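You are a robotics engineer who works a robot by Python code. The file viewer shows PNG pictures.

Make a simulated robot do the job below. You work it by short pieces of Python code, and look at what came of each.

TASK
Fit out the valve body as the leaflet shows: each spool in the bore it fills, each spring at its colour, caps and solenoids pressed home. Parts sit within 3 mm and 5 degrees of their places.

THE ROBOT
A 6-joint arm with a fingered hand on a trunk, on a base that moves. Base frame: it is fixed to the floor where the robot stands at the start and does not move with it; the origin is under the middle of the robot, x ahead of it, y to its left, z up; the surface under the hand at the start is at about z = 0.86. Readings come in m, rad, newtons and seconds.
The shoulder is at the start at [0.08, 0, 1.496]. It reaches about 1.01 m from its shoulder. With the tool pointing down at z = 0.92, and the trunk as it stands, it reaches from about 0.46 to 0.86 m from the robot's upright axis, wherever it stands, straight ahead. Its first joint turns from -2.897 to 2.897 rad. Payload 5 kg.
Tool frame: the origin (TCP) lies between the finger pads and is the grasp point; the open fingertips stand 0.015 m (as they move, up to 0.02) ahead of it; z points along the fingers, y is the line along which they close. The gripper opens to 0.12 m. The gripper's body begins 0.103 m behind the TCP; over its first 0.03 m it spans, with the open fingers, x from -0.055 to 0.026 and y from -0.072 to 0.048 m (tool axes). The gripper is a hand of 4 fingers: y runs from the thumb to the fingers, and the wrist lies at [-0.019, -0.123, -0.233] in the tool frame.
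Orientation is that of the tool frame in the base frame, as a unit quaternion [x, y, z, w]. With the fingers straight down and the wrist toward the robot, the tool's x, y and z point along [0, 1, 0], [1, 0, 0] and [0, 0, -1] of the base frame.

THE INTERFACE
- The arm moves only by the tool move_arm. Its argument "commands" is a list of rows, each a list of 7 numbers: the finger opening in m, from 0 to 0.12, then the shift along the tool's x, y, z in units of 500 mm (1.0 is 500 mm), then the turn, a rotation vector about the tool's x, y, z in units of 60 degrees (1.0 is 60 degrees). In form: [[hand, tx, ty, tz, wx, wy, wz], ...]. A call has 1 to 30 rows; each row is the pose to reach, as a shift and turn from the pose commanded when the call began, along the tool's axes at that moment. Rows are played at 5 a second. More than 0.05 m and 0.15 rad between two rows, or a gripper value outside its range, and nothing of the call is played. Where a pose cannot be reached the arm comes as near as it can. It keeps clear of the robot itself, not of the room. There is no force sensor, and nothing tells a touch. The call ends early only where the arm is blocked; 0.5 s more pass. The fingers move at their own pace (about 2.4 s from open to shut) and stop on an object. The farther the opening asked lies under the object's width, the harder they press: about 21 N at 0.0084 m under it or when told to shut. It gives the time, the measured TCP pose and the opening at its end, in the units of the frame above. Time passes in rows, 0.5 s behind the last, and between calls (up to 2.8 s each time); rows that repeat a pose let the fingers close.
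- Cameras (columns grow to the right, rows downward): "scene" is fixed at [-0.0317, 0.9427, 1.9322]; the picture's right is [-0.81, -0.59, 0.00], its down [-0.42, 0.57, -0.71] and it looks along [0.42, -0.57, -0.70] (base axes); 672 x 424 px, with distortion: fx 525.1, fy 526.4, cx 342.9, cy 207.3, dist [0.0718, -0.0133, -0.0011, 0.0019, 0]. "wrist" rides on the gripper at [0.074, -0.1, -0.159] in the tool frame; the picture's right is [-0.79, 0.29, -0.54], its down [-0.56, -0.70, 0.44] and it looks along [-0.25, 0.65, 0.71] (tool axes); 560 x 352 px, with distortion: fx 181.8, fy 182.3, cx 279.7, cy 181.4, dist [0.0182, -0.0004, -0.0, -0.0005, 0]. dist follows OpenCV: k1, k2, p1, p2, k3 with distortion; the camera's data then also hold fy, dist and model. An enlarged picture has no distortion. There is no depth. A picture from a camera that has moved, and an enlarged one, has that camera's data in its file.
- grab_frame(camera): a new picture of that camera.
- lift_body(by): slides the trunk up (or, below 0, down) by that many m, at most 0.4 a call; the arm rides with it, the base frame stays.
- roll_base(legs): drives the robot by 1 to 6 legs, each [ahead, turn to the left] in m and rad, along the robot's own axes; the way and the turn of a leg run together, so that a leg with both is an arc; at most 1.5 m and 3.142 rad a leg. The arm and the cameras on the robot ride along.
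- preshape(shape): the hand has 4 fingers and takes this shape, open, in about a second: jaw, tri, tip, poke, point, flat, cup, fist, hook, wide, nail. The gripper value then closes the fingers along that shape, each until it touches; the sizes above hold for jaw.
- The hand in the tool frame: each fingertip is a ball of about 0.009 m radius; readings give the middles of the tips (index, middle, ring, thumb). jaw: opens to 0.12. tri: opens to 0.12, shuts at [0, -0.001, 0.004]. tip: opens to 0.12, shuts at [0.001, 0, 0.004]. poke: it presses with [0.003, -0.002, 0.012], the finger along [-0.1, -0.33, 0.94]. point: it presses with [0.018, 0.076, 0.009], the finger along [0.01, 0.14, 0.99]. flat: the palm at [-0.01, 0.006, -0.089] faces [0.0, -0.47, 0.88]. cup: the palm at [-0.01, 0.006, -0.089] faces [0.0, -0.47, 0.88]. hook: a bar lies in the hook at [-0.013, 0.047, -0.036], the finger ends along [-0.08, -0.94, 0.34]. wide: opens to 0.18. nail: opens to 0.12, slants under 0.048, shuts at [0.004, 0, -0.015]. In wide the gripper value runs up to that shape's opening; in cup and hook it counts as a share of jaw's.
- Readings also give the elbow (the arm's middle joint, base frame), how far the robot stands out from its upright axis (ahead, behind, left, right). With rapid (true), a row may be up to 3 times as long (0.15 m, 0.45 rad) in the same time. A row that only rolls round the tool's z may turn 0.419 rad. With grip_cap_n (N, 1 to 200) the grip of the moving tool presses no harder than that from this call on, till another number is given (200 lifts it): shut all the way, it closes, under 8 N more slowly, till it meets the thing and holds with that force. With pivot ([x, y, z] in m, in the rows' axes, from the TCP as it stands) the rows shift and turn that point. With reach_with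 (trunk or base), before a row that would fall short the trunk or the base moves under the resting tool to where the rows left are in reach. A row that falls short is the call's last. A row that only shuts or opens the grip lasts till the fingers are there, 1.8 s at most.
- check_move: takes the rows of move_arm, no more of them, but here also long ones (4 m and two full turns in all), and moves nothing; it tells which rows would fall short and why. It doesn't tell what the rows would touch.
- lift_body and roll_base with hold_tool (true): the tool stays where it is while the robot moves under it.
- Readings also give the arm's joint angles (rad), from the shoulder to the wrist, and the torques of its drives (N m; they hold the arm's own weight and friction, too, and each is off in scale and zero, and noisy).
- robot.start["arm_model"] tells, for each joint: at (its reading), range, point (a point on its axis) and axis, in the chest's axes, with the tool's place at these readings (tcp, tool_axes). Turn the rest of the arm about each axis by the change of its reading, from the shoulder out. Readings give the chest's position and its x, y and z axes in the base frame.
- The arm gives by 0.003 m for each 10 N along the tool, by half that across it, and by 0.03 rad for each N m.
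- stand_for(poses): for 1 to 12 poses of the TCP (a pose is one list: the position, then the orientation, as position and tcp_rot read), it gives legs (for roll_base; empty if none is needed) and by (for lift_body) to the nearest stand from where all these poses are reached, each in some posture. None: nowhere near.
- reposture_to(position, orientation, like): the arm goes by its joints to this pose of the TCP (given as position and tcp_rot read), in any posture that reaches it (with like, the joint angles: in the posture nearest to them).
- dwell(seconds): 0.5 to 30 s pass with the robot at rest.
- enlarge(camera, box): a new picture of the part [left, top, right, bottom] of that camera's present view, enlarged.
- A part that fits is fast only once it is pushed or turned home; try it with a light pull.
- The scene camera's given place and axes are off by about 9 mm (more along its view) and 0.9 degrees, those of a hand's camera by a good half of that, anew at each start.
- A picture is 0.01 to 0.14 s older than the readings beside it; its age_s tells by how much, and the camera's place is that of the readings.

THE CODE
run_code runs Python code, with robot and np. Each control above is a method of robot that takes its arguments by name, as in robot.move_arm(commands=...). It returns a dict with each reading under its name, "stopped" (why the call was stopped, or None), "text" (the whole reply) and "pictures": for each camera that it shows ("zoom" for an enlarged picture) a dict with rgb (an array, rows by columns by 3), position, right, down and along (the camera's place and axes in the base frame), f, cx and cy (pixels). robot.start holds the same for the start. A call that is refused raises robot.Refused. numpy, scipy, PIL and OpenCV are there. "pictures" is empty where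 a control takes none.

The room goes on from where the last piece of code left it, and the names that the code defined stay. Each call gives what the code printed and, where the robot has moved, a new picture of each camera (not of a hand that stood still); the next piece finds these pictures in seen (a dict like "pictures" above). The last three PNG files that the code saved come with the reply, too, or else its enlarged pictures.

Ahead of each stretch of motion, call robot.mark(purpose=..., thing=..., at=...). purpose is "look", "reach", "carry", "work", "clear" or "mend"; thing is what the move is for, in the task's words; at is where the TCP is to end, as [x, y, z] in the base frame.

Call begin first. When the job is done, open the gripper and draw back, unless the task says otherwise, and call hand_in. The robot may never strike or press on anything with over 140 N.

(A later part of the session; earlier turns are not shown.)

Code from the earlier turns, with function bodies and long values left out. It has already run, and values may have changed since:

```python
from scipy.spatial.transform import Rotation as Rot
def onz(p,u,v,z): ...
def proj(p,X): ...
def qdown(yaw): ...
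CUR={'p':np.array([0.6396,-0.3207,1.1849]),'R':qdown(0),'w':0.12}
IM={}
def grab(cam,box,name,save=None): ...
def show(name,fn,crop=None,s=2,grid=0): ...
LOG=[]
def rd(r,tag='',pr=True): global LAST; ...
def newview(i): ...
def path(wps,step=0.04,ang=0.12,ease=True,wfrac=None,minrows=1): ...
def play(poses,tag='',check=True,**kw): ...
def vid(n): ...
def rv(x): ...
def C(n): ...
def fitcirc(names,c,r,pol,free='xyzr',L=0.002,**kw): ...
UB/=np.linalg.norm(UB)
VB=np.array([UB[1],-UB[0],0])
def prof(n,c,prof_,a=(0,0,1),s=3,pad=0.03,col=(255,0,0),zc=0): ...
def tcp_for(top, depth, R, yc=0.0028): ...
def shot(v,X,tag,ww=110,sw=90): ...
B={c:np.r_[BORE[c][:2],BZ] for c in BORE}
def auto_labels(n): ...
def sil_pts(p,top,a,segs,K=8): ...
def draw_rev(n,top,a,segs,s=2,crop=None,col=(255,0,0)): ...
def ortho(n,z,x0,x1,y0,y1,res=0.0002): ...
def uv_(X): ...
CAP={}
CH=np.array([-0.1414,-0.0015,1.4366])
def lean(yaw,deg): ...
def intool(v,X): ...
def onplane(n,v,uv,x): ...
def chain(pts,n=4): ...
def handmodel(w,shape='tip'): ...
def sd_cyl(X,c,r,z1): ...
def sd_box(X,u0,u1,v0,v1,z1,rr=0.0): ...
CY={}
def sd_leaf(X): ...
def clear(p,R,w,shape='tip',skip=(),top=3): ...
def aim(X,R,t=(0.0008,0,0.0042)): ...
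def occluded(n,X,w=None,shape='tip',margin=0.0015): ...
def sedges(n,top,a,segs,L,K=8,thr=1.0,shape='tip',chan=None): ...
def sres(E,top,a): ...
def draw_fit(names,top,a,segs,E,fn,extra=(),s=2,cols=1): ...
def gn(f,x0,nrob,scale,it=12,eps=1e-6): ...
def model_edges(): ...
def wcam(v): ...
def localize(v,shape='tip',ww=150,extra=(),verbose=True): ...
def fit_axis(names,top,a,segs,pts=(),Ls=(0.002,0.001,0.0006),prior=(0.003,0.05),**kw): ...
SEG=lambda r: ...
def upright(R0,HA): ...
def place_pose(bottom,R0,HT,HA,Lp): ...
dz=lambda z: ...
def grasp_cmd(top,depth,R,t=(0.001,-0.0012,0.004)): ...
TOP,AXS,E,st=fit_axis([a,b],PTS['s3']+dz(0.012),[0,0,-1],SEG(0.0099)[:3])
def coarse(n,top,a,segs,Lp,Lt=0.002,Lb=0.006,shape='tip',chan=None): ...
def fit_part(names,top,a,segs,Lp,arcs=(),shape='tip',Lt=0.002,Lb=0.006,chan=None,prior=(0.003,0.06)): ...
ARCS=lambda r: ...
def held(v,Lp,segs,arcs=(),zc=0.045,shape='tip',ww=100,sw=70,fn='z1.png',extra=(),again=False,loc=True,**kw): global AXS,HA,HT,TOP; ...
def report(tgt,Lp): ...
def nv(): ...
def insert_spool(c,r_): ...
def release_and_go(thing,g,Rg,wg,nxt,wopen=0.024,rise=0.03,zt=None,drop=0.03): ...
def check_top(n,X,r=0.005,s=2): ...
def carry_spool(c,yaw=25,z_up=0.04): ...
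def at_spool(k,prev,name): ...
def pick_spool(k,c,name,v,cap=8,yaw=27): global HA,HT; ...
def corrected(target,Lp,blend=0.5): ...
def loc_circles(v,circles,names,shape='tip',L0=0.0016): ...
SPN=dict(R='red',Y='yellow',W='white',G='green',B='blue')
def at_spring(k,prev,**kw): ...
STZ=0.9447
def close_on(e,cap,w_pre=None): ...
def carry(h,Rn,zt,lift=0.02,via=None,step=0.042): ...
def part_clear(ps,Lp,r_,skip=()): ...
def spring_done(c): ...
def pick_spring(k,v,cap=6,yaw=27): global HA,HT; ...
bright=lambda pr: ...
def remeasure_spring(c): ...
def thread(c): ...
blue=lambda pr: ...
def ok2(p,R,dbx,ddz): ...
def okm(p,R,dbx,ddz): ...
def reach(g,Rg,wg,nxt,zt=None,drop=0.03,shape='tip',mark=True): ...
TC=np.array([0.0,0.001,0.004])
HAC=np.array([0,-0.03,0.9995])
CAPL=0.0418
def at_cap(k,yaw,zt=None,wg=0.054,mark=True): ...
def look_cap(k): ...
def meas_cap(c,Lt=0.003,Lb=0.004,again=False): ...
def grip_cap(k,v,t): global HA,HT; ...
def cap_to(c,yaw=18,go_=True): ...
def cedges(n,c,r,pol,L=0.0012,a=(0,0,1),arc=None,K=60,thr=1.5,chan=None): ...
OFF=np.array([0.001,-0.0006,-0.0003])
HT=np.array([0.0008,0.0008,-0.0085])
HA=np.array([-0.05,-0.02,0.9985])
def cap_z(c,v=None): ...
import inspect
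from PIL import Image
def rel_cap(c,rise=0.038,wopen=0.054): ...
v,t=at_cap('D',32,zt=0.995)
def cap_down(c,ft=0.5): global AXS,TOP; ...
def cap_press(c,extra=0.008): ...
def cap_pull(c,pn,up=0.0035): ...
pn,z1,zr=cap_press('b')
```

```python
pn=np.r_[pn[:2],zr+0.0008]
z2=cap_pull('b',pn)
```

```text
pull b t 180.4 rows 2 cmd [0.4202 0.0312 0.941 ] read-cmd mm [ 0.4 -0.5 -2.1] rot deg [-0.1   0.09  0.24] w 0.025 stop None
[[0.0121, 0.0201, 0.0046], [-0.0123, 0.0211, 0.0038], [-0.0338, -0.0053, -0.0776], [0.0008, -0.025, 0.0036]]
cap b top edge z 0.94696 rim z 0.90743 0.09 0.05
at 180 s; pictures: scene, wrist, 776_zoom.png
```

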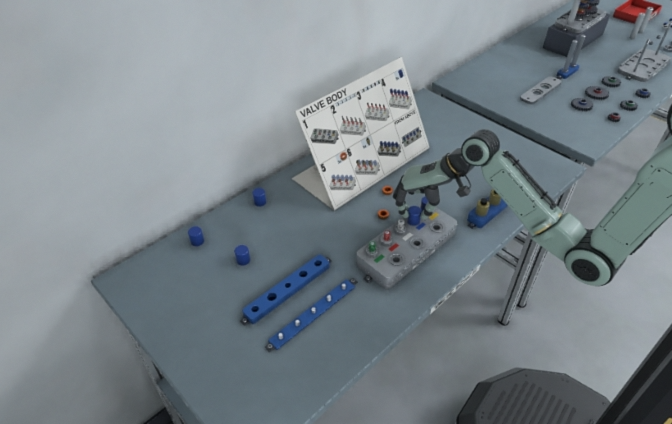

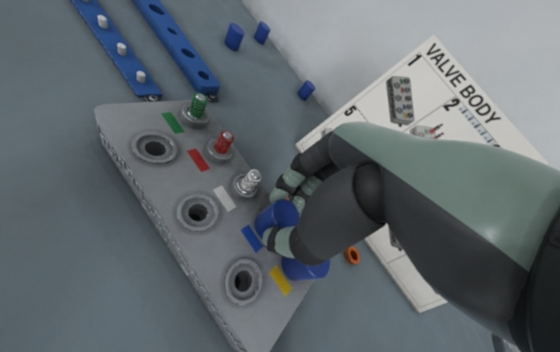

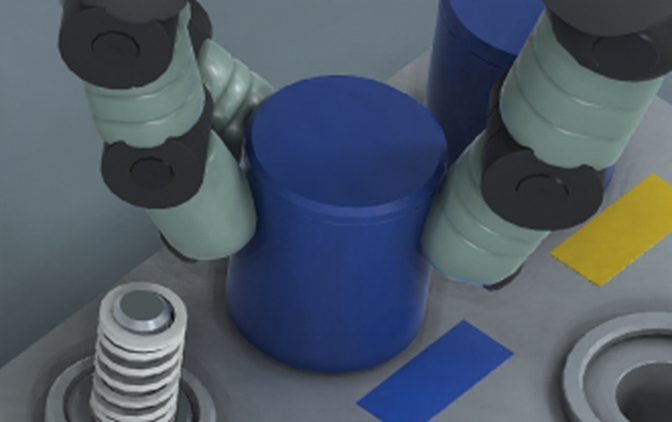

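```python
print(LAST['text'])
def reachable(X,yaws,dbx,ddz,ups=(0,0.06)):
    out=[]
    for y in yaws:
        R=upright(qdown(y),HAC); g=aim(X-dz(0.012),R,TC)-OFF
        if all(okm(g+dz(u),R,dbx,ddz)[0] for u in ups): out.append(y)
    return out
for ddz in (0,-0.04,-0.08):
  for bx in (-0.04,-0.01,0.02,0.05,0.08,0.11):
    dbx=bx-CH[0]; s=f'ddz {ddz} bx {bx}: '
    for k in 'AEB': s+=f"{k}{reachable(CAP[k],(15,25,35),dbx,ddz,(0,0.02))} "
    for c in 'wrg': s+=f"{c}{reachable(B[c]+dz(0.03),(10,18),dbx,ddz,(-0.01,0.06))} "
    print(s)
```

```text
time: 180.4
position: [0.4206, 0.0307, 0.9389]
tcp_rot: [0.586, 0.81, 0.01, 0.0]
width: 0.025
shape: tri
fingertips: [[0.0121, 0.0201, 0.0046], [-0.0123, 0.0211, 0.0038], [-0.0338, -0.0053, -0.0776], [0.0008, -0.025, 0.0036]]
joint angles: [0.079, 0.047, 0.0, 2.054, 0.25, -1.484, -0.335]
joint torques: [-1.95, 14.9, -0.26, 10.85, 0.81, 1.28, 0.1]
elbow: [-0.005, -0.003, 1.0307]
joints allow a turn about the tool's z of: [1.571, -1.222]
trunk travel left (down, up): [-0.715, 0.125]
robot x, y, heading: [-0.1416, 0.0025, 0.002]
stands out: [0.635, 0.296, 0.338, 0.338]
chest position: [-0.1408, 0.0008, 1.437]
chest axes: [[1.0, 0.0, -0.0003], [0.0, 1.0, 0.0001], [0.0003, -0.0001, 1.0]]
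ddz 0 bx -0.04: A[] E[15, 25, 35] B[] w[10, 18] r[10, 18] g[10, 18] 
ddz 0 bx -0.01: A[15, 25, 35] E[15, 25, 35] B[] w[10, 18] r[10, 18] g[10, 18] 
ddz 0 bx 0.02: A[15, 25, 35] E[15, 25, 35] B[] w[18] r[10, 18] g[10, 18] 
ddz 0 bx 0.05: A[15, 25, 35] E[15, 25, 35] B[] w[] r[] g[10, 18] 
ddz 0 bx 0.08: A[15, 25, 35] E[15, 25, 35] B[] w[] r[] g[10, 18] 
ddz 0 bx 0.11: A[15, 25, 35] E[15, 25, 35] B[15, 25, 35] w[] r[] g[] 
ddz -0.04 bx -0.04: A[15, 25] E[15, 25, 35] B[] w[10, 18] r[10, 18] g[10, 18] 
ddz -0.04 bx -0.01: A[15, 25, 35] E[15, 25, 35] B[] w[] r[10, 18] g[10, 18] 
ddz -0.04 bx 0.02: A[15, 25, 35] E[15, 25, 35] B[] w[] r[] g[10, 18] 
ddz -0.04 bx 0.05: A[15, 25, 35] E[15, 25, 35] B[] w[] r[] g[] 
ddz -0.04 bx 0.08: A[15, 25, 35] E[15, 25, 35] B[15, 25, 35] w[] r[] g[] 
ddz -0.04 bx 0.11: A[15, 25, 35] E[15, 25, 35] B[15, 25, 35] w[] r[] g[] 
ddz -0.08 bx -0.04: A[15, 25, 35] E[15, 25, 35] B[] w[10, 18] r[10, 18] g[10, 18] 
ddz -0.08 bx -0.01: A[15, 25, 35] E[15, 25, 35] B[] w[] r[] g[10, 18] 
ddz -0.08 bx 0.02: A[15, 25, 35] E[15, 25, 35] B[] w[] r[] g[10] 
ddz -0.08 bx 0.05: A[15, 25, 35] E[15, 25, 35] B[15, 25, 35] w[] r[] g[] 
ddz -0.08 bx 0.08: A[15, 25, 35] E[15, 25, 35] B[15, 25, 35] w[] r[] g[] 
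ddz -0.08 bx 0.11: A[15, 25, 35] E[15, 25, 35] B[15, 25, 35] w[] r[] g[]
at 180 s; pictures: none, as the robot has not moved
```

```python
s=robot.grab_frame(camera='scene')['pictures']['scene']
a=grab('scene',[372,150,672,424],'s_front','z1.png')
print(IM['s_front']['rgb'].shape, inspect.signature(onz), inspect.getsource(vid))
p=C('s_front')
# overlay: vertical lines through the robot axis + offsets, and table-plane grid
import cv2
im=np.ascontiguousarray(p['rgb'].copy())
def dot(X,col,r=2):
    for u in proj(p,np.atleast_2d(X)):
        if np.isfinite(u).all(): cv2.circle(im,(int(round(u[0])),int(round(u[1]))),r,col,-1)
for x in (0.1,0.2,0.3):
    dot(np.array([[x,y,0.8605] for y in np.arange(-0.5,0.6,0.02)]),(255,255,0),1)
for x,col in ((-0.14,(255,0,0)),(-0.04,(0,255,0)),(-0.24,(0,255,255))):
    dot(np.array([[x,0,z] for z in np.arange(0,1.5,0.05)]),col,2)
t=np.linspace(0,2*np.pi,60); dot(np.c_[-0.14+0.3*np.cos(t),0.3*np.sin(t),0.3+0*t],(255,0,255),1)
Image.fromarray(im).resize((im.shape[1]*2,im.shape[0]*2)).save('z1.png')
```

```text
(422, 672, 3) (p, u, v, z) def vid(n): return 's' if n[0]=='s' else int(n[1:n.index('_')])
at 180 s; pictures: z1.png
```

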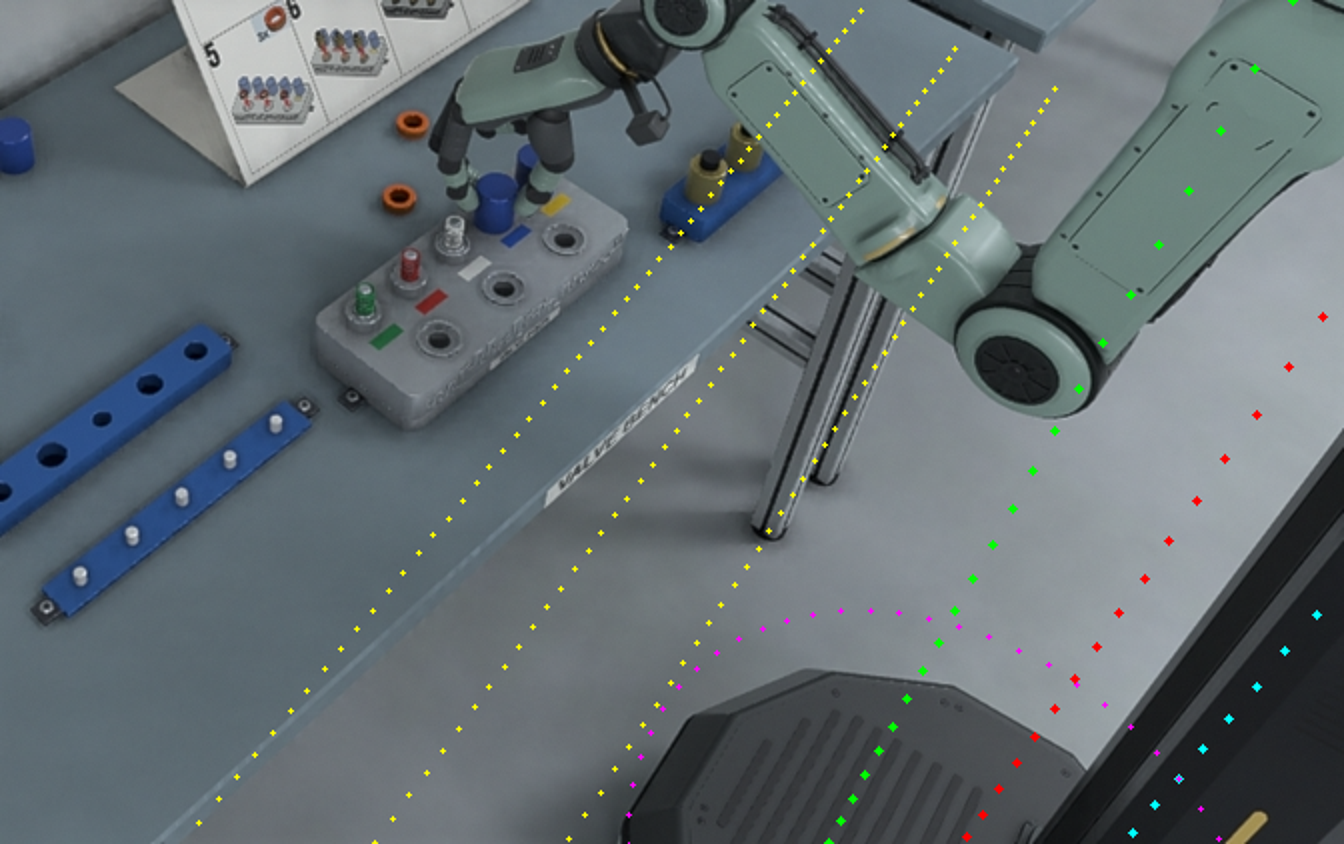

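```python
print('leg',onz(C('s_front'),385,268,0.0))
def roll(d,tag='roll'):
    global CH
    r0=LAST; r=robot.roll_base(legs=[[d,0.0]]); rd(r,tag)
    dp=np.array(r['position'])-r0['position']; dh=r['robot x, y, heading'][2]-r0['robot x, y, heading'][2]
    db=np.array(r['robot x, y, heading'][:2])-r0['robot x, y, heading'][:2]
    print('tcp moved',dp,'base moved',db,dh)
    CUR['p']=CUR['p']+np.r_[dp[:2],0]; CUR['R']=rv([0,0,dh])@CUR['R']; CH=np.array(r['chest position']); return r
RA=upright(qdown(18),HAC); gA=aim(CAP['A']-dz(0.012),RA,TC)-OFF
DB=0.135
pre=gA-[DB,0,0]+dz(0.065)
p0=CUR['p']+dz(0.038)
# dry run of clearance
save=dict(CUR); CUR['p']=p0; CUR['w']=0.054; CY['capb']=(B['b'],0.018,0.9485)
d=pre-p0; d[2]=0; d/=np.linalg.norm(d); a=p0+d*0.025; a[2]=0.992; m=p0+[0.12,0.11,0]; m[2]=0.99
WP=[(a,CUR['R'],0.054,0.04),(m,RA,0.054,0.045),(pre,RA,0.054,0.045)]
ps=path(WP); CUR.update(save)
print(sorted([clear(p+OFF,R,w,'tri',top=1)[0] for p,R,w in ps])[:3])
print(sorted([clear(pre+[x,0,0]+OFF,RA,0.054,'tri',top=1)[0] for x in np.linspace(0,DB,10)])[:3])
print(pre, okm(pre,RA,0,0), okm(gA,RA,DB,0), okm(gA+dz(0.065),RA,DB,0))
```

```text
leg [ 0.1977 -0.4887  0.    ]
[(24.3, 'thumb', 'capb'), (28.8, 'thumb', 'capb'), (39.4, 'thumb', 'stemw')]
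[(39.3, 'palm', 'leaflet'), (43.0, 'palm', 'leaflet'), (44.5, 'middle', 'capA')]
[0.6986 0.1975 0.9598] (np.True_, array([-0.2147,  0.7876,  0.    ,  0.932 ,  0.072 , -1.0475, -0.1135])) (np.True_, array([-0.2147,  0.8066,  0.    ,  0.7043,  0.0838, -0.8395, -0.1335])) (np.True_, array([-0.2147,  0.7876,  0.    ,  0.932 ,  0.072 , -1.0475, -0.1135]))
at 180 s; pictures: none, as the robot has not moved
```

```python
rel_cap('b')
robot.mark(purpose='reach',thing='cap',at=gA.tolist())
play(path(WP),'toward cap')
roll(DB)
print(CUR['p'],LAST['position'])
v=nv(); newview(v); cap_z('b'); cap_z('y')
print(LAST['text'])
```

```text
release t 182.9 rows 4 cmd [0.4202 0.0312 0.979 ] read-cmd mm [0.7 0.6 0.3] rot deg [-0.17 -0.    0.24] w 0.0539 stop None
toward cap t 185.4 rows 9 cmd [0.6986 0.1975 0.9598] read-cmd mm [-1.2 -0.5  2. ] rot deg [-0.12  0.06  0.07] w 0.0539 stop None
roll t 187.3 p [0.8334, 0.1977, 0.9605] q [0.589, 0.808, 0.012, 0.01] w 0.0539 stop None base [-0.0073, 0.0016, 0.003] chest [-0.0062, -0.0001, 1.4369]
tcp moved [ 0.136   0.0007 -0.0013] base moved [ 0.1343 -0.0009] 0.001
[0.8346 0.1982 0.9598] [0.8334, 0.1977, 0.9605]
cap b top edge z 0.94697 rim z 0.90743 0.07 0.07
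cap y top edge z 0.94705 rim z 0.90769 0.1 0.06
time: 187.3
position: [0.8334, 0.1977, 0.9605]
tcp_rot: [0.589, 0.808, 0.012, 0.01]
width: 0.0539
shape: tri
fingertips: [[0.0105, 0.0356, 0.0044], [-0.0108, 0.0368, 0.0052], [-0.0327, -0.0075, -0.0651], [0.0004, -0.0367, 0.0044]]
joint angles: [-0.213, 0.789, 0.0, 0.932, 0.07, -1.051, -0.115]
joint torques: [-1.67, 29.95, -0.4, 9.61, 0.25, 1.2, 0.04]
elbow: [0.3853, 0.0667, 1.1767]
trunk travel left (down, up): [-0.716, 0.124]
robot x, y, heading: [-0.0073, 0.0016, 0.003]
stands out: [0.92, 0.296, 0.338, 0.338]
chest position: [-0.0062, -0.0001, 1.4369]
chest axes: [[1.0, -0.0009, 0.0007], [0.0009, 1.0, -0.0001], [-0.0007, 0.0001, 1.0]]
at 187 s; pictures: scene, wrist, 786_zoom.png, 787_zoom.png
```

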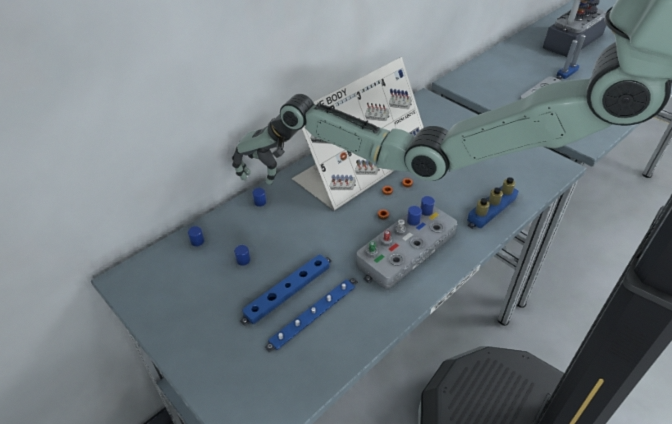

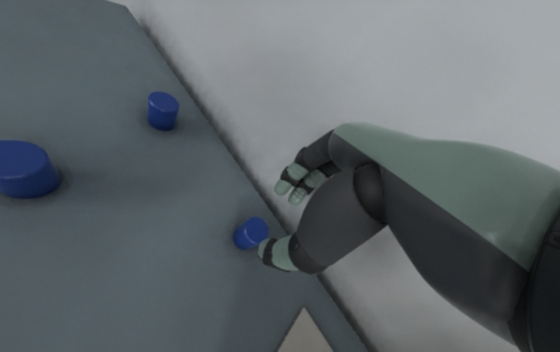

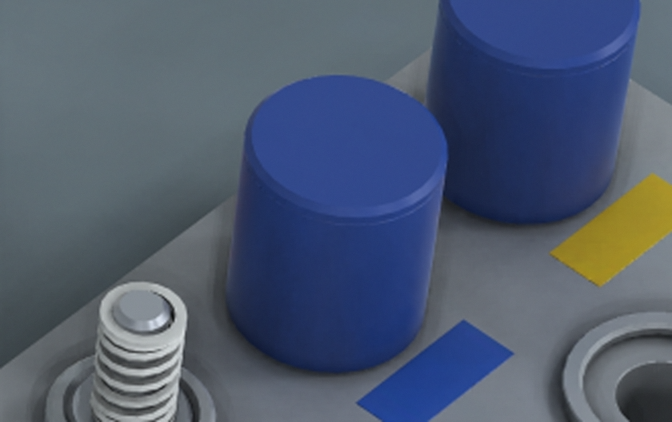

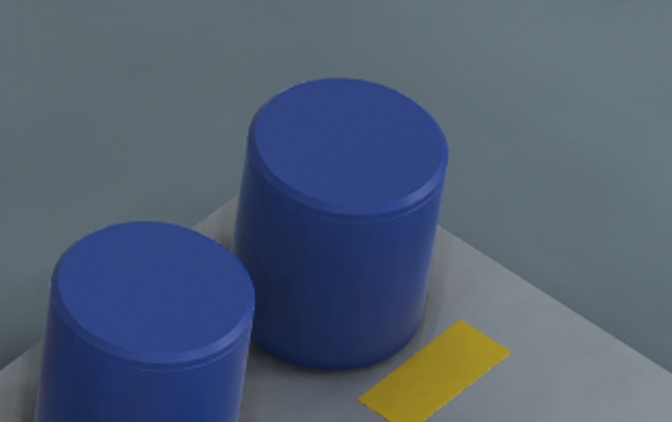

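```python
for tag,r in LOG[-22:]:
    print(f"{tag:14s}",r.get('time'),r.get('position'),r.get('joint torques'),r.get('joint angles'))
```

```text
align          148.0 [0.4224, 0.0305, 0.9664] [-1.22, 13.05, 0.33, 8.47, 0.8, 1.25, -0.07] [0.133, 0.079, 0.0, 2.084, 0.38, -1.55, -0.49]
on             149.1 [0.4241, 0.0294, 0.9568] [-2.28, 13.19, -0.05, 9.18, 0.76, 1.13, 0.02] [0.136, 0.072, 0.0, 2.059, 0.387, -1.525, -0.499]
down           150.1 [0.4227, 0.0302, 0.9394] [-1.63, 13.39, 0.28, 9.23, 0.82, 0.98, -0.07] [0.138, 0.054, 0.0, 2.026, 0.391, -1.478, -0.52]
release        152.5 [0.4431, 0.0397, 0.9846] [-1.25, 15.05, -0.63, 8.81, 0.88, 1.11, -0.02] [0.106, 0.148, 0.0, 2.056, 0.37, -1.585, -0.45]
tri            153.4 [0.4433, 0.0397, 0.9842] [-1.84, 15.89, -0.29, 9.14, 0.89, 1.17, -0.02] [0.106, 0.147, 0.0, 2.056, 0.37, -1.583, -0.45]
at cap         155.7 [0.6238, 0.1526, 0.896] [-1.89, 23.9, -0.27, 9.7, 0.49, 1.13, -0.01] [-0.155, 0.517, 0.0, 1.234, 0.14, -1.086, -0.213]
close          157.4 [0.6237, 0.1517, 0.8944] [-2.09, 25.06, 0.24, 9.01, 0.51, 1.3, -0.01] [-0.155, 0.517, 0.0, 1.229, 0.14, -1.08, -0.215]
hover y        160.7 [0.4116, -0.0226, 0.9562] [-1.83, 12.84, -0.34, 9.33, 0.68, 1.28, 0.01] [0.225, 0.049, 0.0, 2.1, 0.33, -1.546, -0.45]
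onto           162.0 [0.4144, -0.0221, 0.9431] [-1.41, 13.52, 0.38, 9.49, 0.93, 0.99, 0.08] [0.237, 0.072, 0.0, 2.04, 0.354, -1.562, -0.436]
press          163.2 [0.4121, -0.0229, 0.9387] [-1.71, 10.01, -0.01, 5.96, 0.32, 0.49, 0.01] [0.257, 0.044, 0.0, 2.04, 0.386, -1.506, -0.461]
press          163.8 [0.4121, -0.023, 0.9383] [-1.7, 7.83, -0.14, 3.28, -0.19, 0.14, -0.24] [0.257, 0.042, 0.0, 2.037, 0.386, -1.501, -0.461]
pull           164.7 [0.4121, -0.0243, 0.9401] [-1.26, 15.97, -0.21, 11.92, 1.63, 1.54, 0.17] [0.255, 0.047, 0.0, 2.046, 0.382, -1.52, -0.454]
release        167.1 [0.4124, -0.0237, 0.982] [-2.68, 13.78, -0.1, 8.1, 0.83, 0.94, 0.04] [0.257, 0.094, 0.0, 2.119, 0.384, -1.63, -0.41]
at cap         171.3 [0.4447, 0.5881, 0.8947] [-1.71, 29.37, 0.18, 9.53, -0.21, 1.32, -0.01] [-0.89, 0.752, 0.0, 0.808, -0.258, -0.927, 0.422]
close          173.0 [0.445, 0.5876, 0.8934] [-1.81, 29.73, -0.03, 9.83, -0.34, 1.14, 0.07] [-0.89, 0.749, 0.0, 0.808, -0.26, -0.925, 0.424]
hover b        177.8 [0.4195, 0.0298, 0.9565] [-3.36, 13.11, 0.2, 9.39, 0.51, 1.21, 0.06] [0.077, 0.051, 0.0, 2.1, 0.241, -1.515, -0.33]
lower b        178.9 [0.4213, 0.0314, 0.9409] [-1.88, 13.48, 0.18, 9.21, 0.84, 1.31, 0.1] [0.077, 0.051, 0.0, 2.056, 0.248, -1.491, -0.333]
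press b        179.8 [0.4213, 0.032, 0.9367] [-2.55, 7.61, 0.27, 3.64, 0.21, 0.55, -0.16] [0.079, 0.044, 0.0, 2.044, 0.25, -1.466, -0.339]
pull b         180.4 [0.4206, 0.0307, 0.9389] [-1.95, 14.9, -0.26, 10.85, 0.81, 1.28, 0.1] [0.079, 0.047, 0.0, 2.054, 0.25, -1.484, -0.335]
release        182.9 [0.4209, 0.0318, 0.9793] [-2.11, 14.05, -0.19, 8.2, 0.59, 1.05, -0.01] [0.079, 0.093, 0.0, 2.124, 0.248, -1.595, -0.305]
toward cap     185.4 [0.6974, 0.197, 0.9618] [-1.68, 29.94, -0.63, 10.16, 0.36, 1.32, 0.1] [-0.213, 0.787, 0.0, 0.937, 0.07, -1.054, -0.113]
roll           187.3 [0.8334, 0.1977, 0.9605] [-1.67, 29.95, -0.4, 9.61, 0.25, 1.2, 0.04] [-0.213, 0.789, 0.0, 0.932, 0.07, -1.051, -0.115]
at 187 s; pictures: none, as the robot has not moved
```

```python
a=grab('scene',[80,140,320,300],'s_back','z1.png')
p=C('s_back'); im=np.ascontiguousarray(p['rgb'].copy())
for k in 'AB':
    for dd,col in ((0.05,(255,0,0)),(0.10,(255,255,0)),(0.15,(0,255,0))):
        dot(np.array([np.r_[(CAP[k]+VB*dd+UB*s)[:2],0.8605] for s in np.linspace(-0.08,0.08,9)]),col,1)
Image.fromarray(im).resize((im.shape[1]*2,im.shape[0]*2)).save('z1.png')
print(intool(v,CAP['A']))
```

```text
[-0.0001 -0.0001  0.0582]
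at 187 s; pictures: z1.png
```

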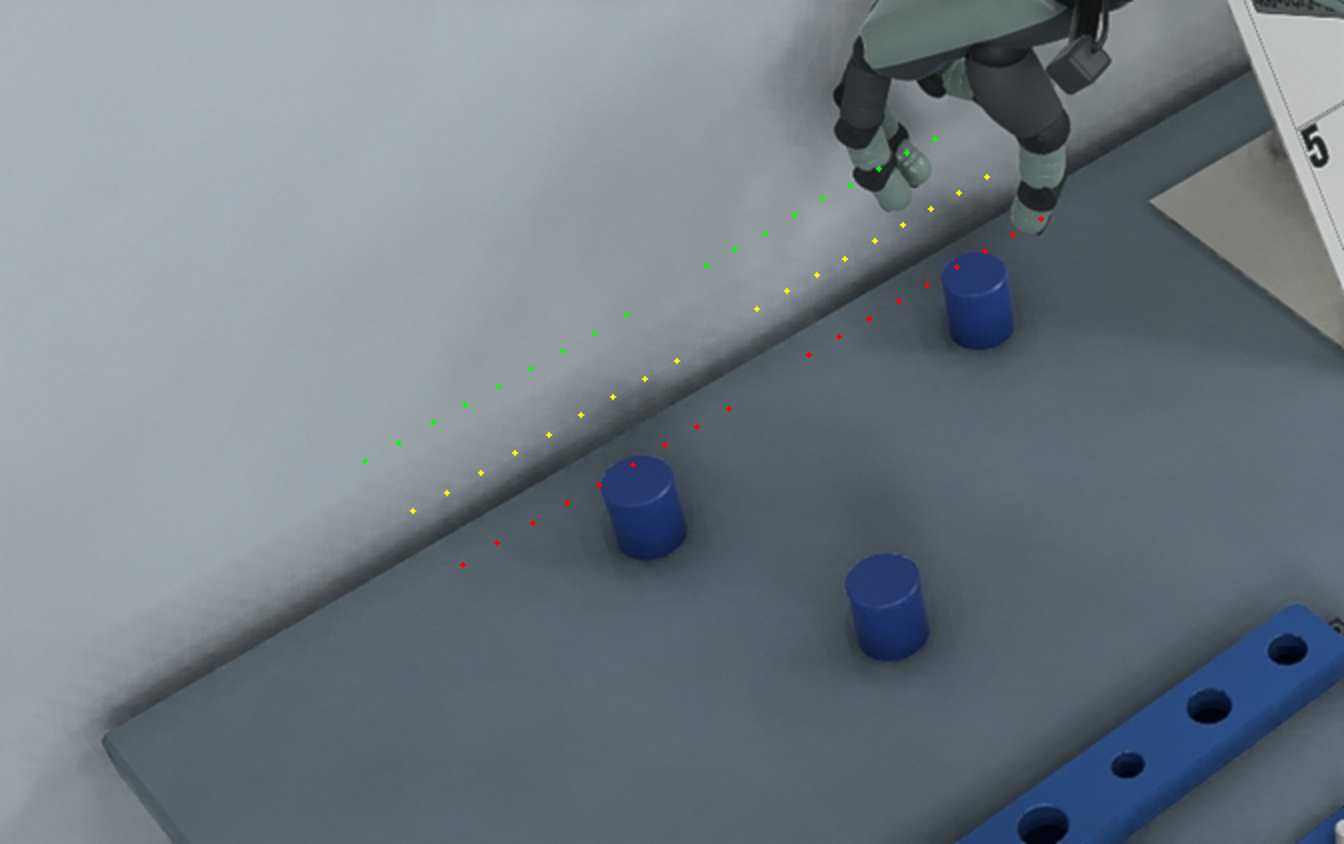

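```python
def down_to(k,w=0.054):
    R=CUR['R']; g=aim(CAP[k]-dz(0.012),R,TC)
    ps=path([(g+dz(0.03),R,w,0.025),(g,R,w,0.014)])
    print(sorted([clear(p,R,w,'tri',top=1)[0] for p,R,w in ps])[:2])
    play(ps,'at cap'); return look_cap(k)
v,t=down_to('A')
```

```text
[(9.7, 'middle', 'capA'), (9.7, 'middle', 'capA')]
at cap t 188.7 rows 5 cmd [0.8346 0.1969 0.8945] read-cmd mm [ 0.4 -2.7 -0.5] rot deg [-0.12  0.06 -0.24] w 0.0539 stop None
[[0.0105, 0.0356, 0.0044], [-0.0108, 0.0368, 0.0052], [-0.0327, -0.0075, -0.0651], [0.0004, -0.0367, 0.0044]] cap in tool by readings [0.0025 0.0018 0.0037] by picture [0.0021 0.0027 0.0044] (16, 13, 0.07, [np.float64(2.81)])
at 189 s; pictures: scene, wrist, z1.png
```

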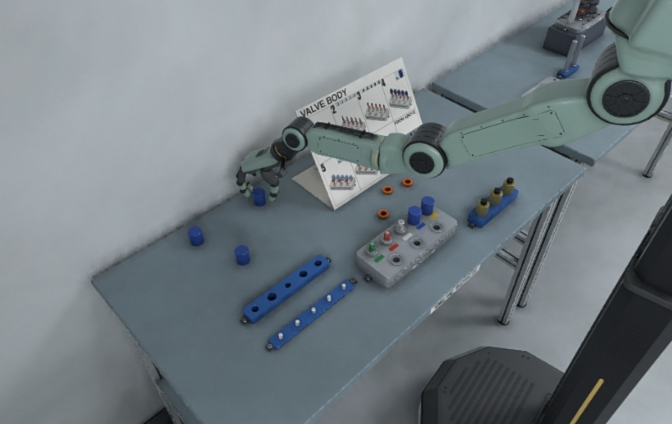

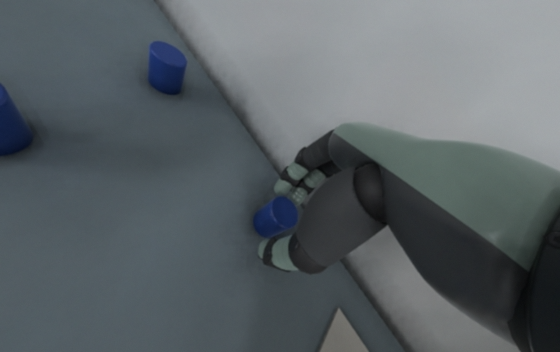

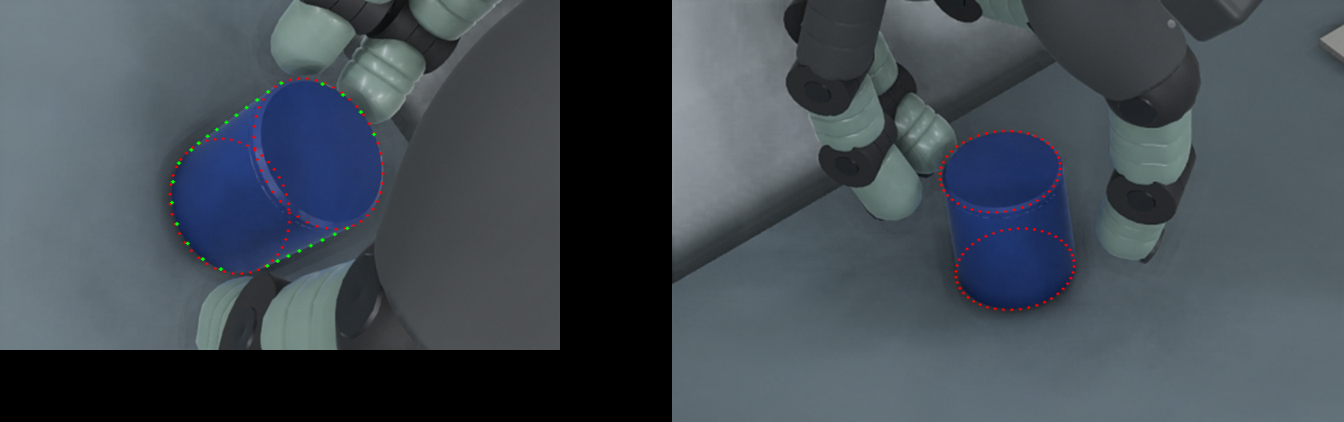

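```python
def cap_to(c,yaw=18,mid=None,dry=False):
    h,Rn=place_pose(B[c]+dz(0.004),qdown(yaw),HT,HA,CAPL); h=h-OFF
    p0=CUR['p'].copy(); zt=h[2]+0.036; via=h+0.05*VB+0.012*UB; via[2]=zt+0.002
    d=(via if mid is None else np.r_[mid,0])-p0; d[2]=0; L=np.linalg.norm(d); d/=L
    w=[]
    if p0[2]<0.92: w=[(p0+dz(0.015),CUR['R'],0,0.012),(p0+d*0.02+dz(0.055),CUR['R'],0,0.03)]
    p3=p0+d*min(0.08,0.5*L); p3[2]=zt; Rm=CUR['R']@rv(0.4*Rot.from_matrix(CUR['R'].T@Rn).as_rotvec())
    w+=[(p3,Rm,0,0.042)]
    if mid is not None: w+=[(np.r_[mid,zt],Rn,0,0.042)]
    w+=[(via,Rn,0,0.042),(np.r_[(h+0.003*VB)[:2],zt-0.003],Rn,0,0.028),(h+dz(0.022),Rn,0,0.014),(h,Rn,0,0.011)]
    ps=path(w); pc=part_clear(ps,CAPL,0.018,skip=('stem'+c,'spring'+c,'boss'+c)); hc=sorted([clear(p+OFF,R,0.03,'tri',skip=('stem'+c,'spring'+c),top=1)[0] for p,R,w in ps])[:3]; print(pc,hc)
    lf=min(min(a for a,b,cc in clear(p+OFF,R,0.03,'tri',top=400) if cc=='leaflet') for p,R,w in ps); print('leaflet',lf)
    bot=np.array([p+OFF+R@(HT+HA*CAPL) for p,R,w in ps]); low=bot[:,2]<STZ+0.004; dd=np.linalg.norm(bot[:,:2]-B[c][:2],axis=1); assert all((dd[low]<0.004)|(dd[low]>0.035)),(dd,bot[:,2])
    if dry: return
    assert pc[0][0]>4 and hc[0][0]>2 and lf>20
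    robot.mark(purpose='carry',thing=f'cap onto the bore at the {SPN[c.upper()]} mark',at=(h-dz(0.016)).tolist())
    r=play(ps,'hover '+c); print(r['fingertips']); return meas_cap(c)
grip_cap('A',v,t)
cap_to('w',dry=True); cap_to('w',mid=(0.64,0.175),dry=True)
```

```text
close t 190.4 rows 2 cmd [0.8355 0.1994 0.8942] read-cmd mm [ 0.5 -3.1  0.4] rot deg [-0.12  0.06 -0.24] w 0.0288 stop None
[[0.0102, 0.0207, 0.0049], [-0.0111, 0.0219, 0.0045], [-0.0327, -0.0077, -0.0681], [0.0, -0.0262, 0.0034]]
[(17.9, 'capb'), (21.1, 'bossb'), (21.5, 'bossr'), (28.3, 'springb')] [(20.4, 'thumb', 'capb'), (21.3, 'thumb', 'capb'), (24.3, 'thumb', 'table')]
leaflet 28.6
[(17.9, 'capb'), (21.1, 'bossb'), (21.5, 'bossr'), (28.3, 'springb')] [(20.4, 'thumb', 'capb'), (21.4, 'thumb', 'capb'), (24.3, 'thumb', 'table')]
leaflet 28.7
at 190 s; pictures: scene, wrist
```

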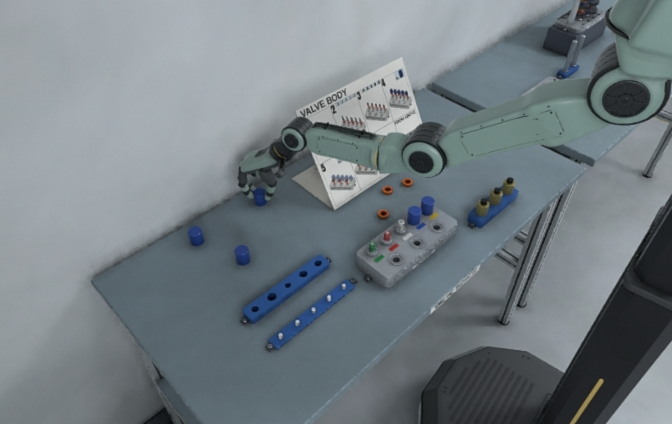

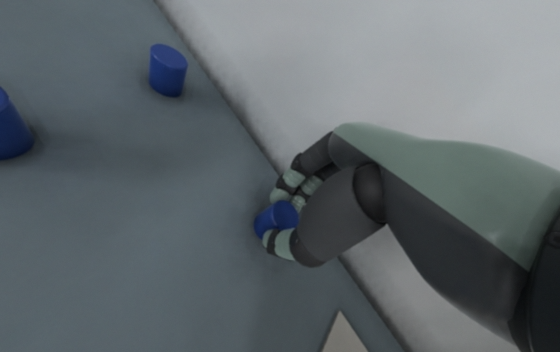

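```python
e=cap_to('w',mid=(0.66,0.185))
```

```text
[(17.9, 'capb'), (21.1, 'bossb'), (21.5, 'bossr'), (28.3, 'springb')] [(20.4, 'thumb', 'capb'), (21.4, 'thumb', 'capb'), (24.4, 'thumb', 'table')]
leaflet 28.7
hover w t 194.5 rows 18 cmd [0.4267 0.084  0.9566] read-cmd mm [ 0.5 -0.4  2.7] rot deg [-0.12  0.06 -0.18] w 0.0281 stop None
[[0.0119, 0.0197, 0.0052], [-0.0111, 0.0219, 0.0045], [-0.0333, -0.0039, -0.0781], [-0.0002, -0.0248, 0.0032]]
loc 59 n 499 med px 0.19 dv [ 0.2 -0.3 -0.6  0.2 -0.1  0.4] tool-cmd mm [-0.2 -1.6  1.8] deg [-0.15  0.05 -0.11]
fit (13, 29, 0.06, [np.float64(2.83), np.float64(2.72)]) moved mm [-3.  -0.5  0.5] [-1.3 -0.5  0.5] HT [ 0.0004 -0.0018 -0.0086] HA [-0.0123  0.0089  0.9999]
bottom - target mm [-2.56 -1.63  6.65] tilt [ 2.29 -0.14]
at 194 s; pictures: scene, wrist, z1.png
```

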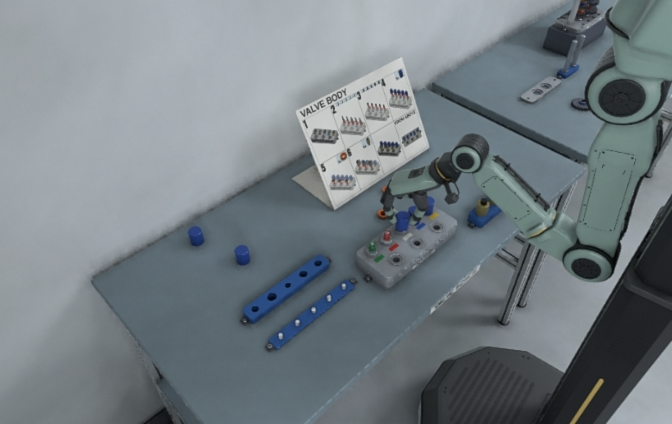

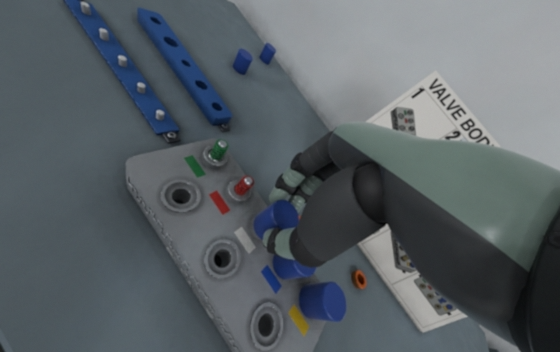

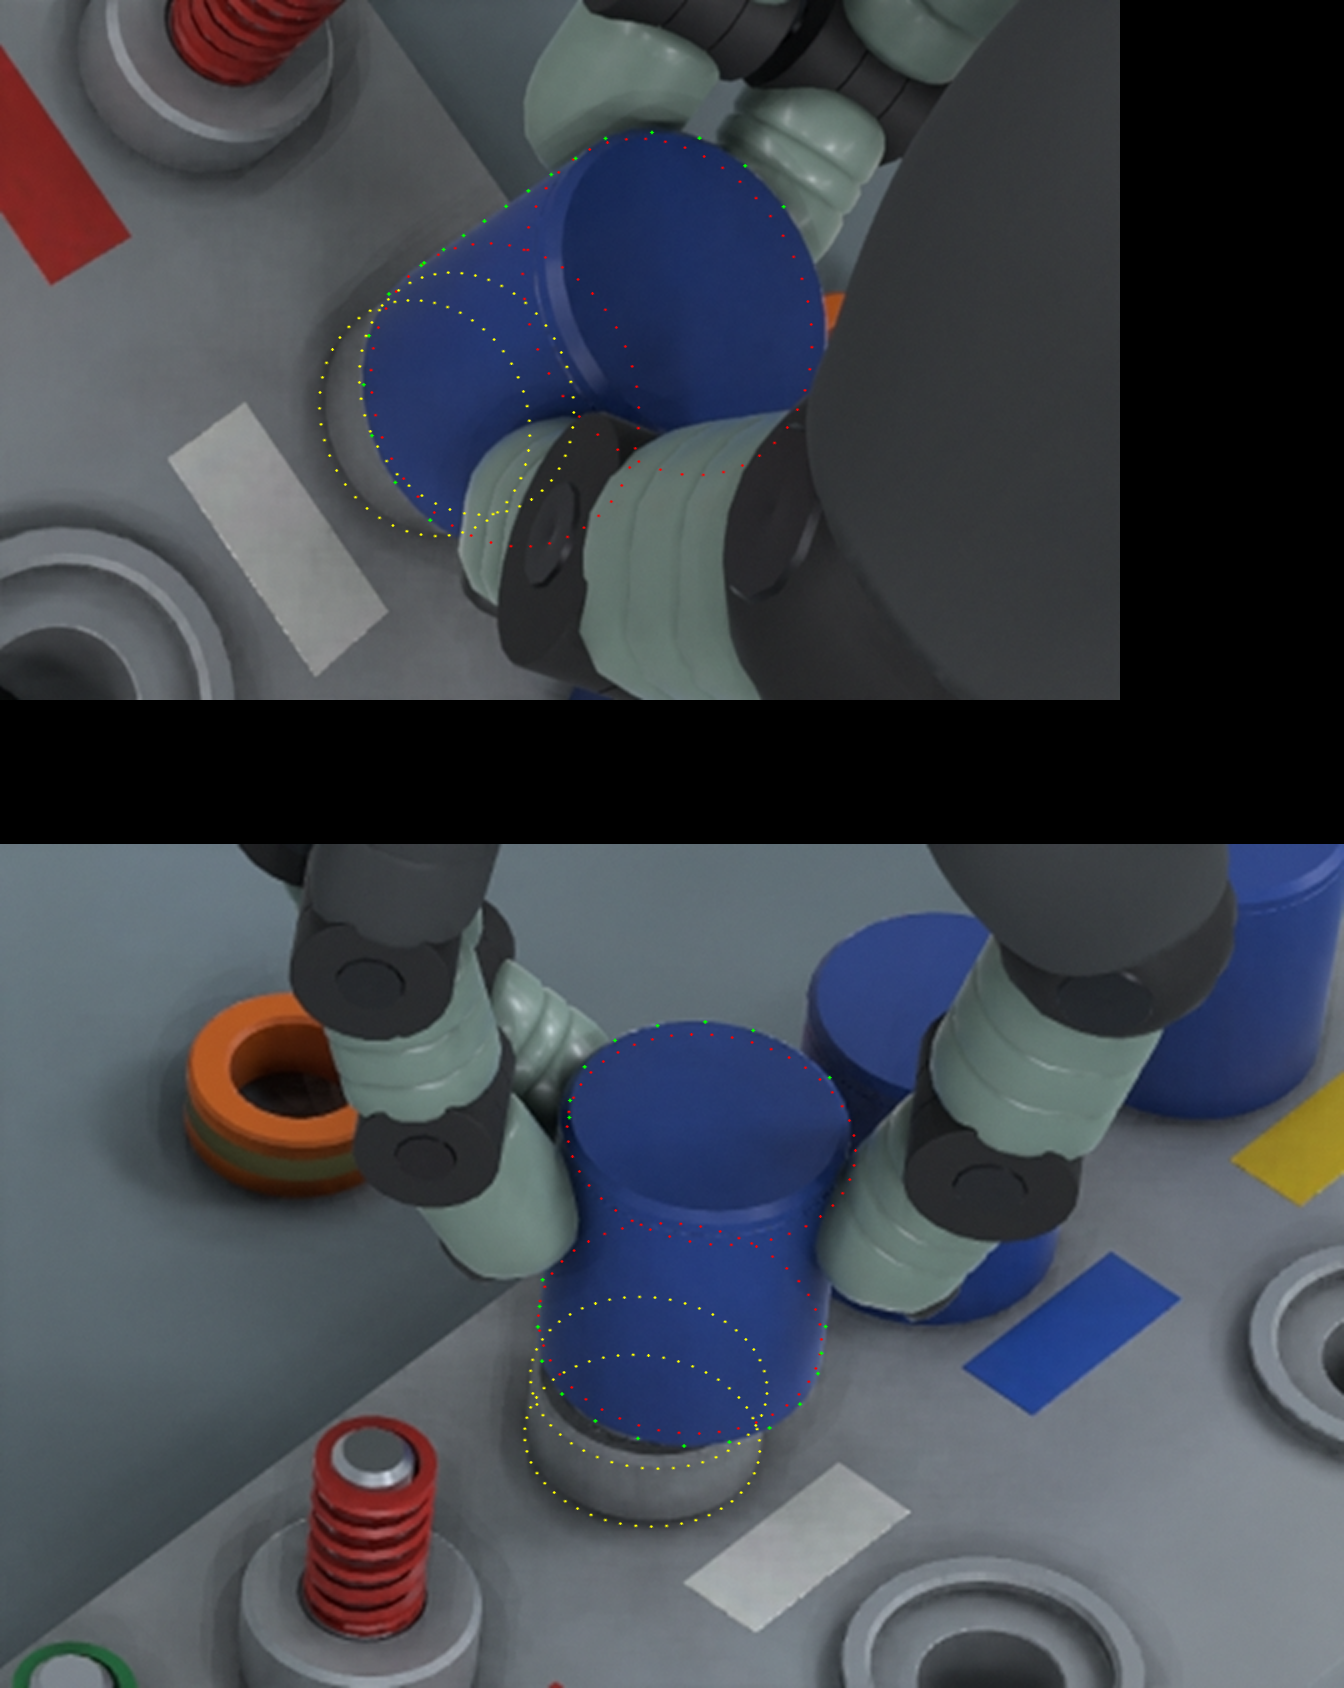

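```python
OFF=np.array([0.0001,-0.0013,0.0007])
p1,Rn,r=cap_down('w')
meas_cap('w'); print(r['joint torques'])
```

```text
lower w t 195.7 rows 4 cmd [0.4298 0.0854 0.9425] read-cmd mm [ 0.3 -2.1  2.2] rot deg [-0.11 -0.01 -0.08] w 0.028 stop None
[[0.0119, 0.0197, 0.0052], [-0.0111, 0.0222, 0.004], [-0.0333, -0.0039, -0.0781], [0.0009, -0.0268, 0.0035]]
loc 60 n 485 med px 0.19 dv [-0.3  1.2  0.2  1.6  0.  -1. ] tool-cmd mm [ 0.2 -1.2  1.8] deg [-0.05 -0.02 -0.1 ]
fit (15, 29, 0.04, [np.float64(2.76), np.float64(2.37)]) moved mm [-0.3  0.3 -0. ] [-0.2 -0.1 -0. ] HT [ 0.0009 -0.002  -0.0085] HA [-0.0238  0.0084  0.9997]
bottom - target mm [ 0.04  0.16 -7.48] tilt [ 1.39 -0.6 ]
[-1.61, 5.54, -0.45, 8.57, 0.43, 1.15, 0.03]
at 196 s; pictures: scene, wrist, z1.png
```

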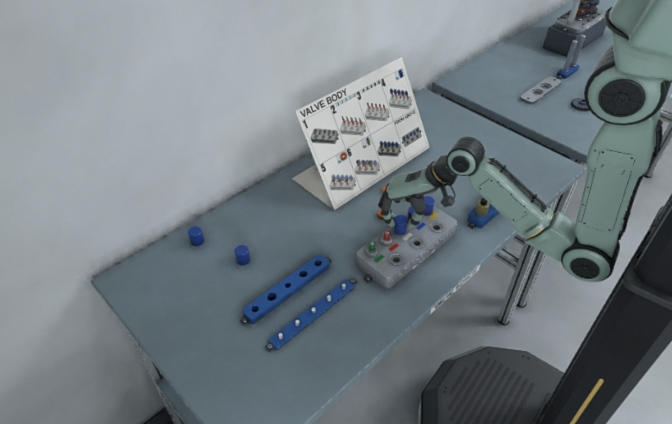

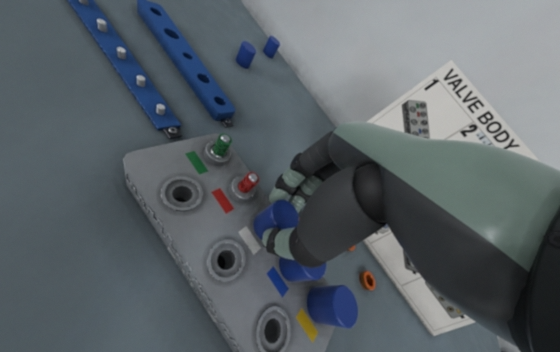

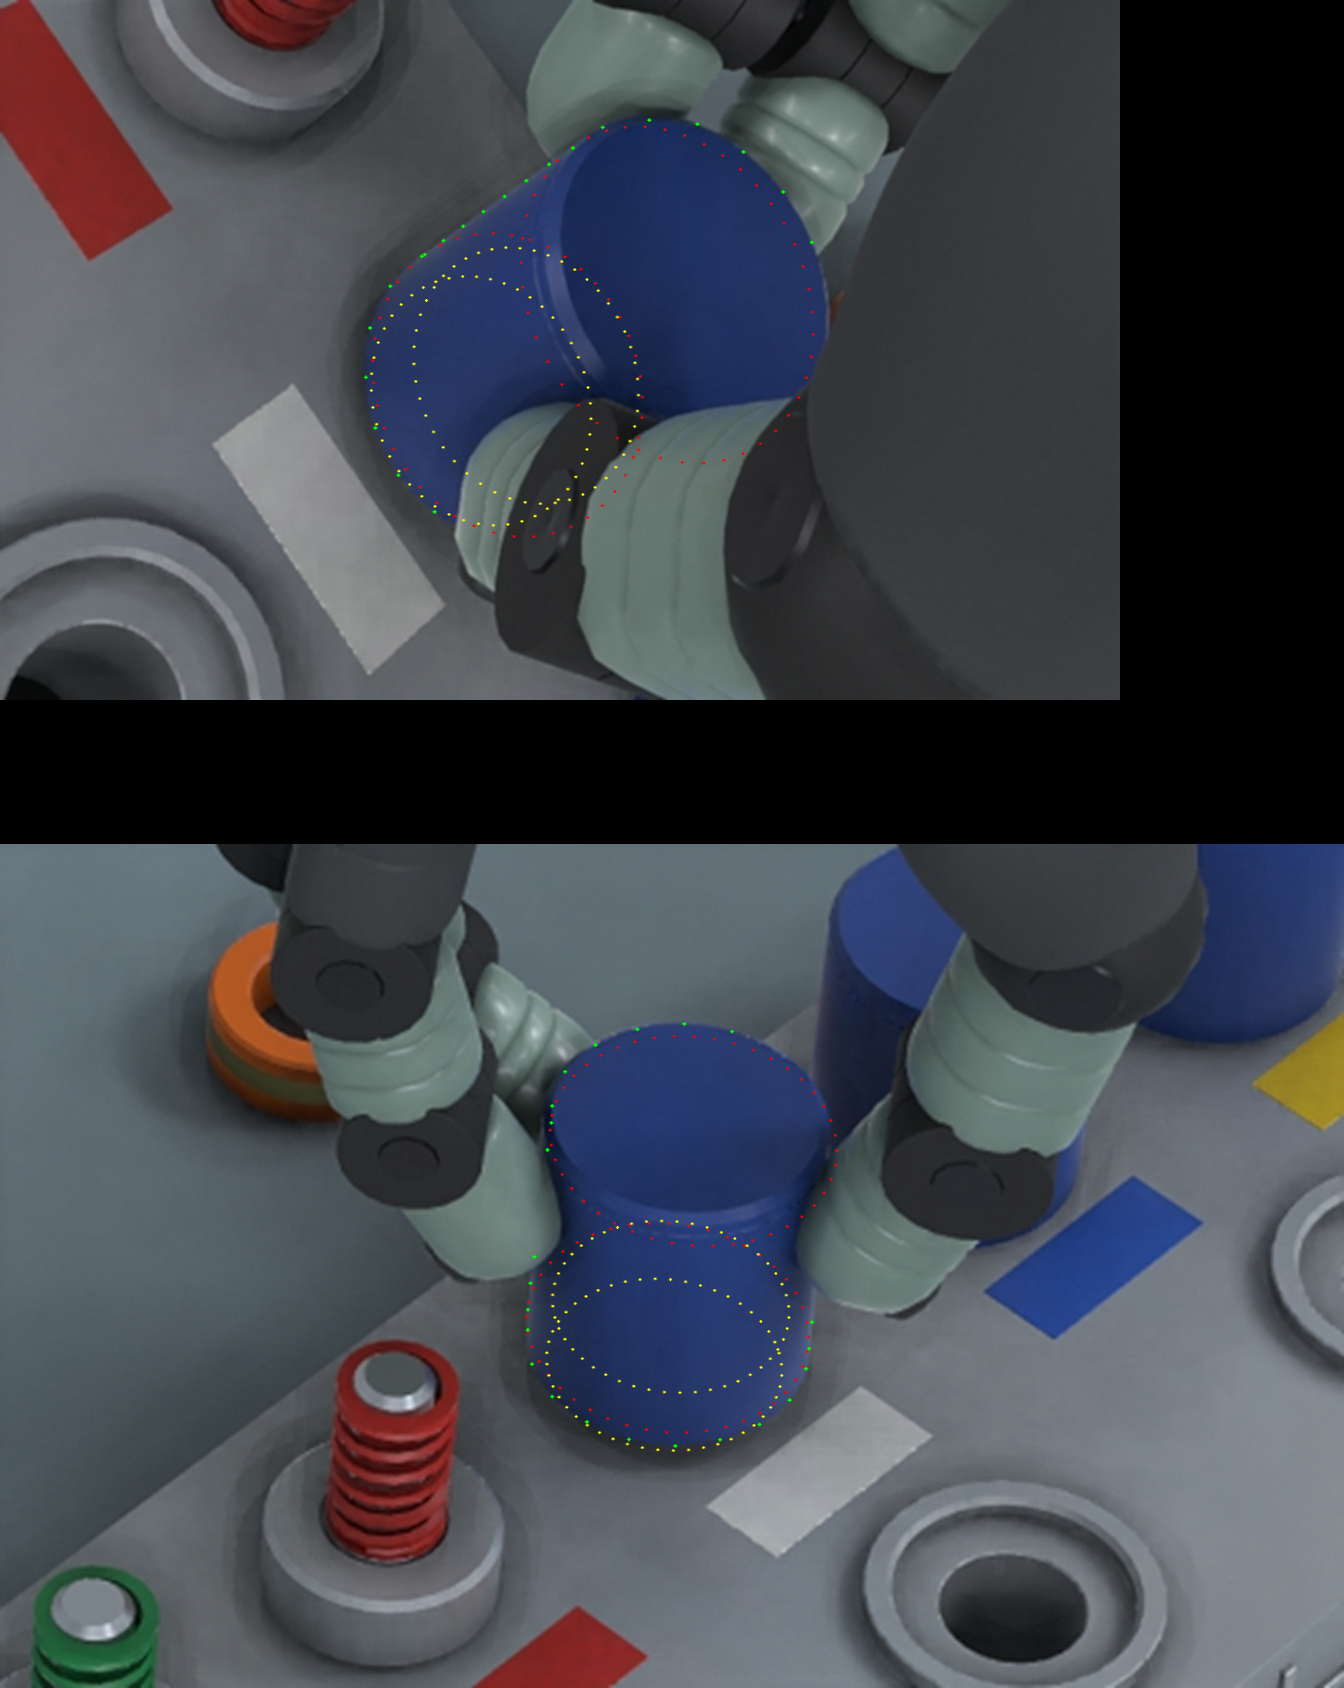

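```python
def press_pull(c,extra=0.009,up=0.004):
    t0=np.array(LAST['joint torques'])
    pn,z1,zr=cap_press(c,extra); print('torque change',np.array(LAST['joint torques'])-t0)
    assert z1[1]<0.9078 and z1[0]<0.9474
    z2=cap_pull(c,pn-dz(0.0006),up); print('torque change',np.array(LAST['joint torques'])-t0)
press_pull('w')
```

```text
press w t 196.5 rows 4 cmd [0.4298 0.0854 0.9291] read-cmd mm [0.7 1.  9.5] rot deg [ 0.12 -0.46 -0.02] w 0.0269 stop None
[[0.0115, 0.02, 0.0048], [-0.0118, 0.0198, 0.0044], [-0.0333, -0.0039, -0.0781], [0.0009, -0.0268, 0.0035]]
cap w top edge z 0.94634 rim z 0.90704 0.11 0.04
torque change [-0.52 -4.61  0.37 -6.18 -0.68 -1.77 -0.17]
pull w t 197.2 rows 2 cmd [0.4298 0.0854 0.9415] read-cmd mm [ 0.1 -1.8 -1.7] rot deg [-0.02 -0.08 -0.02] w 0.0257 stop None
[[0.0115, 0.02, 0.0048], [-0.0119, 0.0217, 0.0052], [-0.0333, -0.0039, -0.0781], [0.0002, -0.0252, 0.0035]]
cap w top edge z 0.94695 rim z 0.90766 0.1 0.07
torque change [-0.7   0.32  0.48  1.83  0.08  0.2   0.04]
at 197 s; pictures: scene, wrist, 820_zoom.png, 824_zoom.png
```

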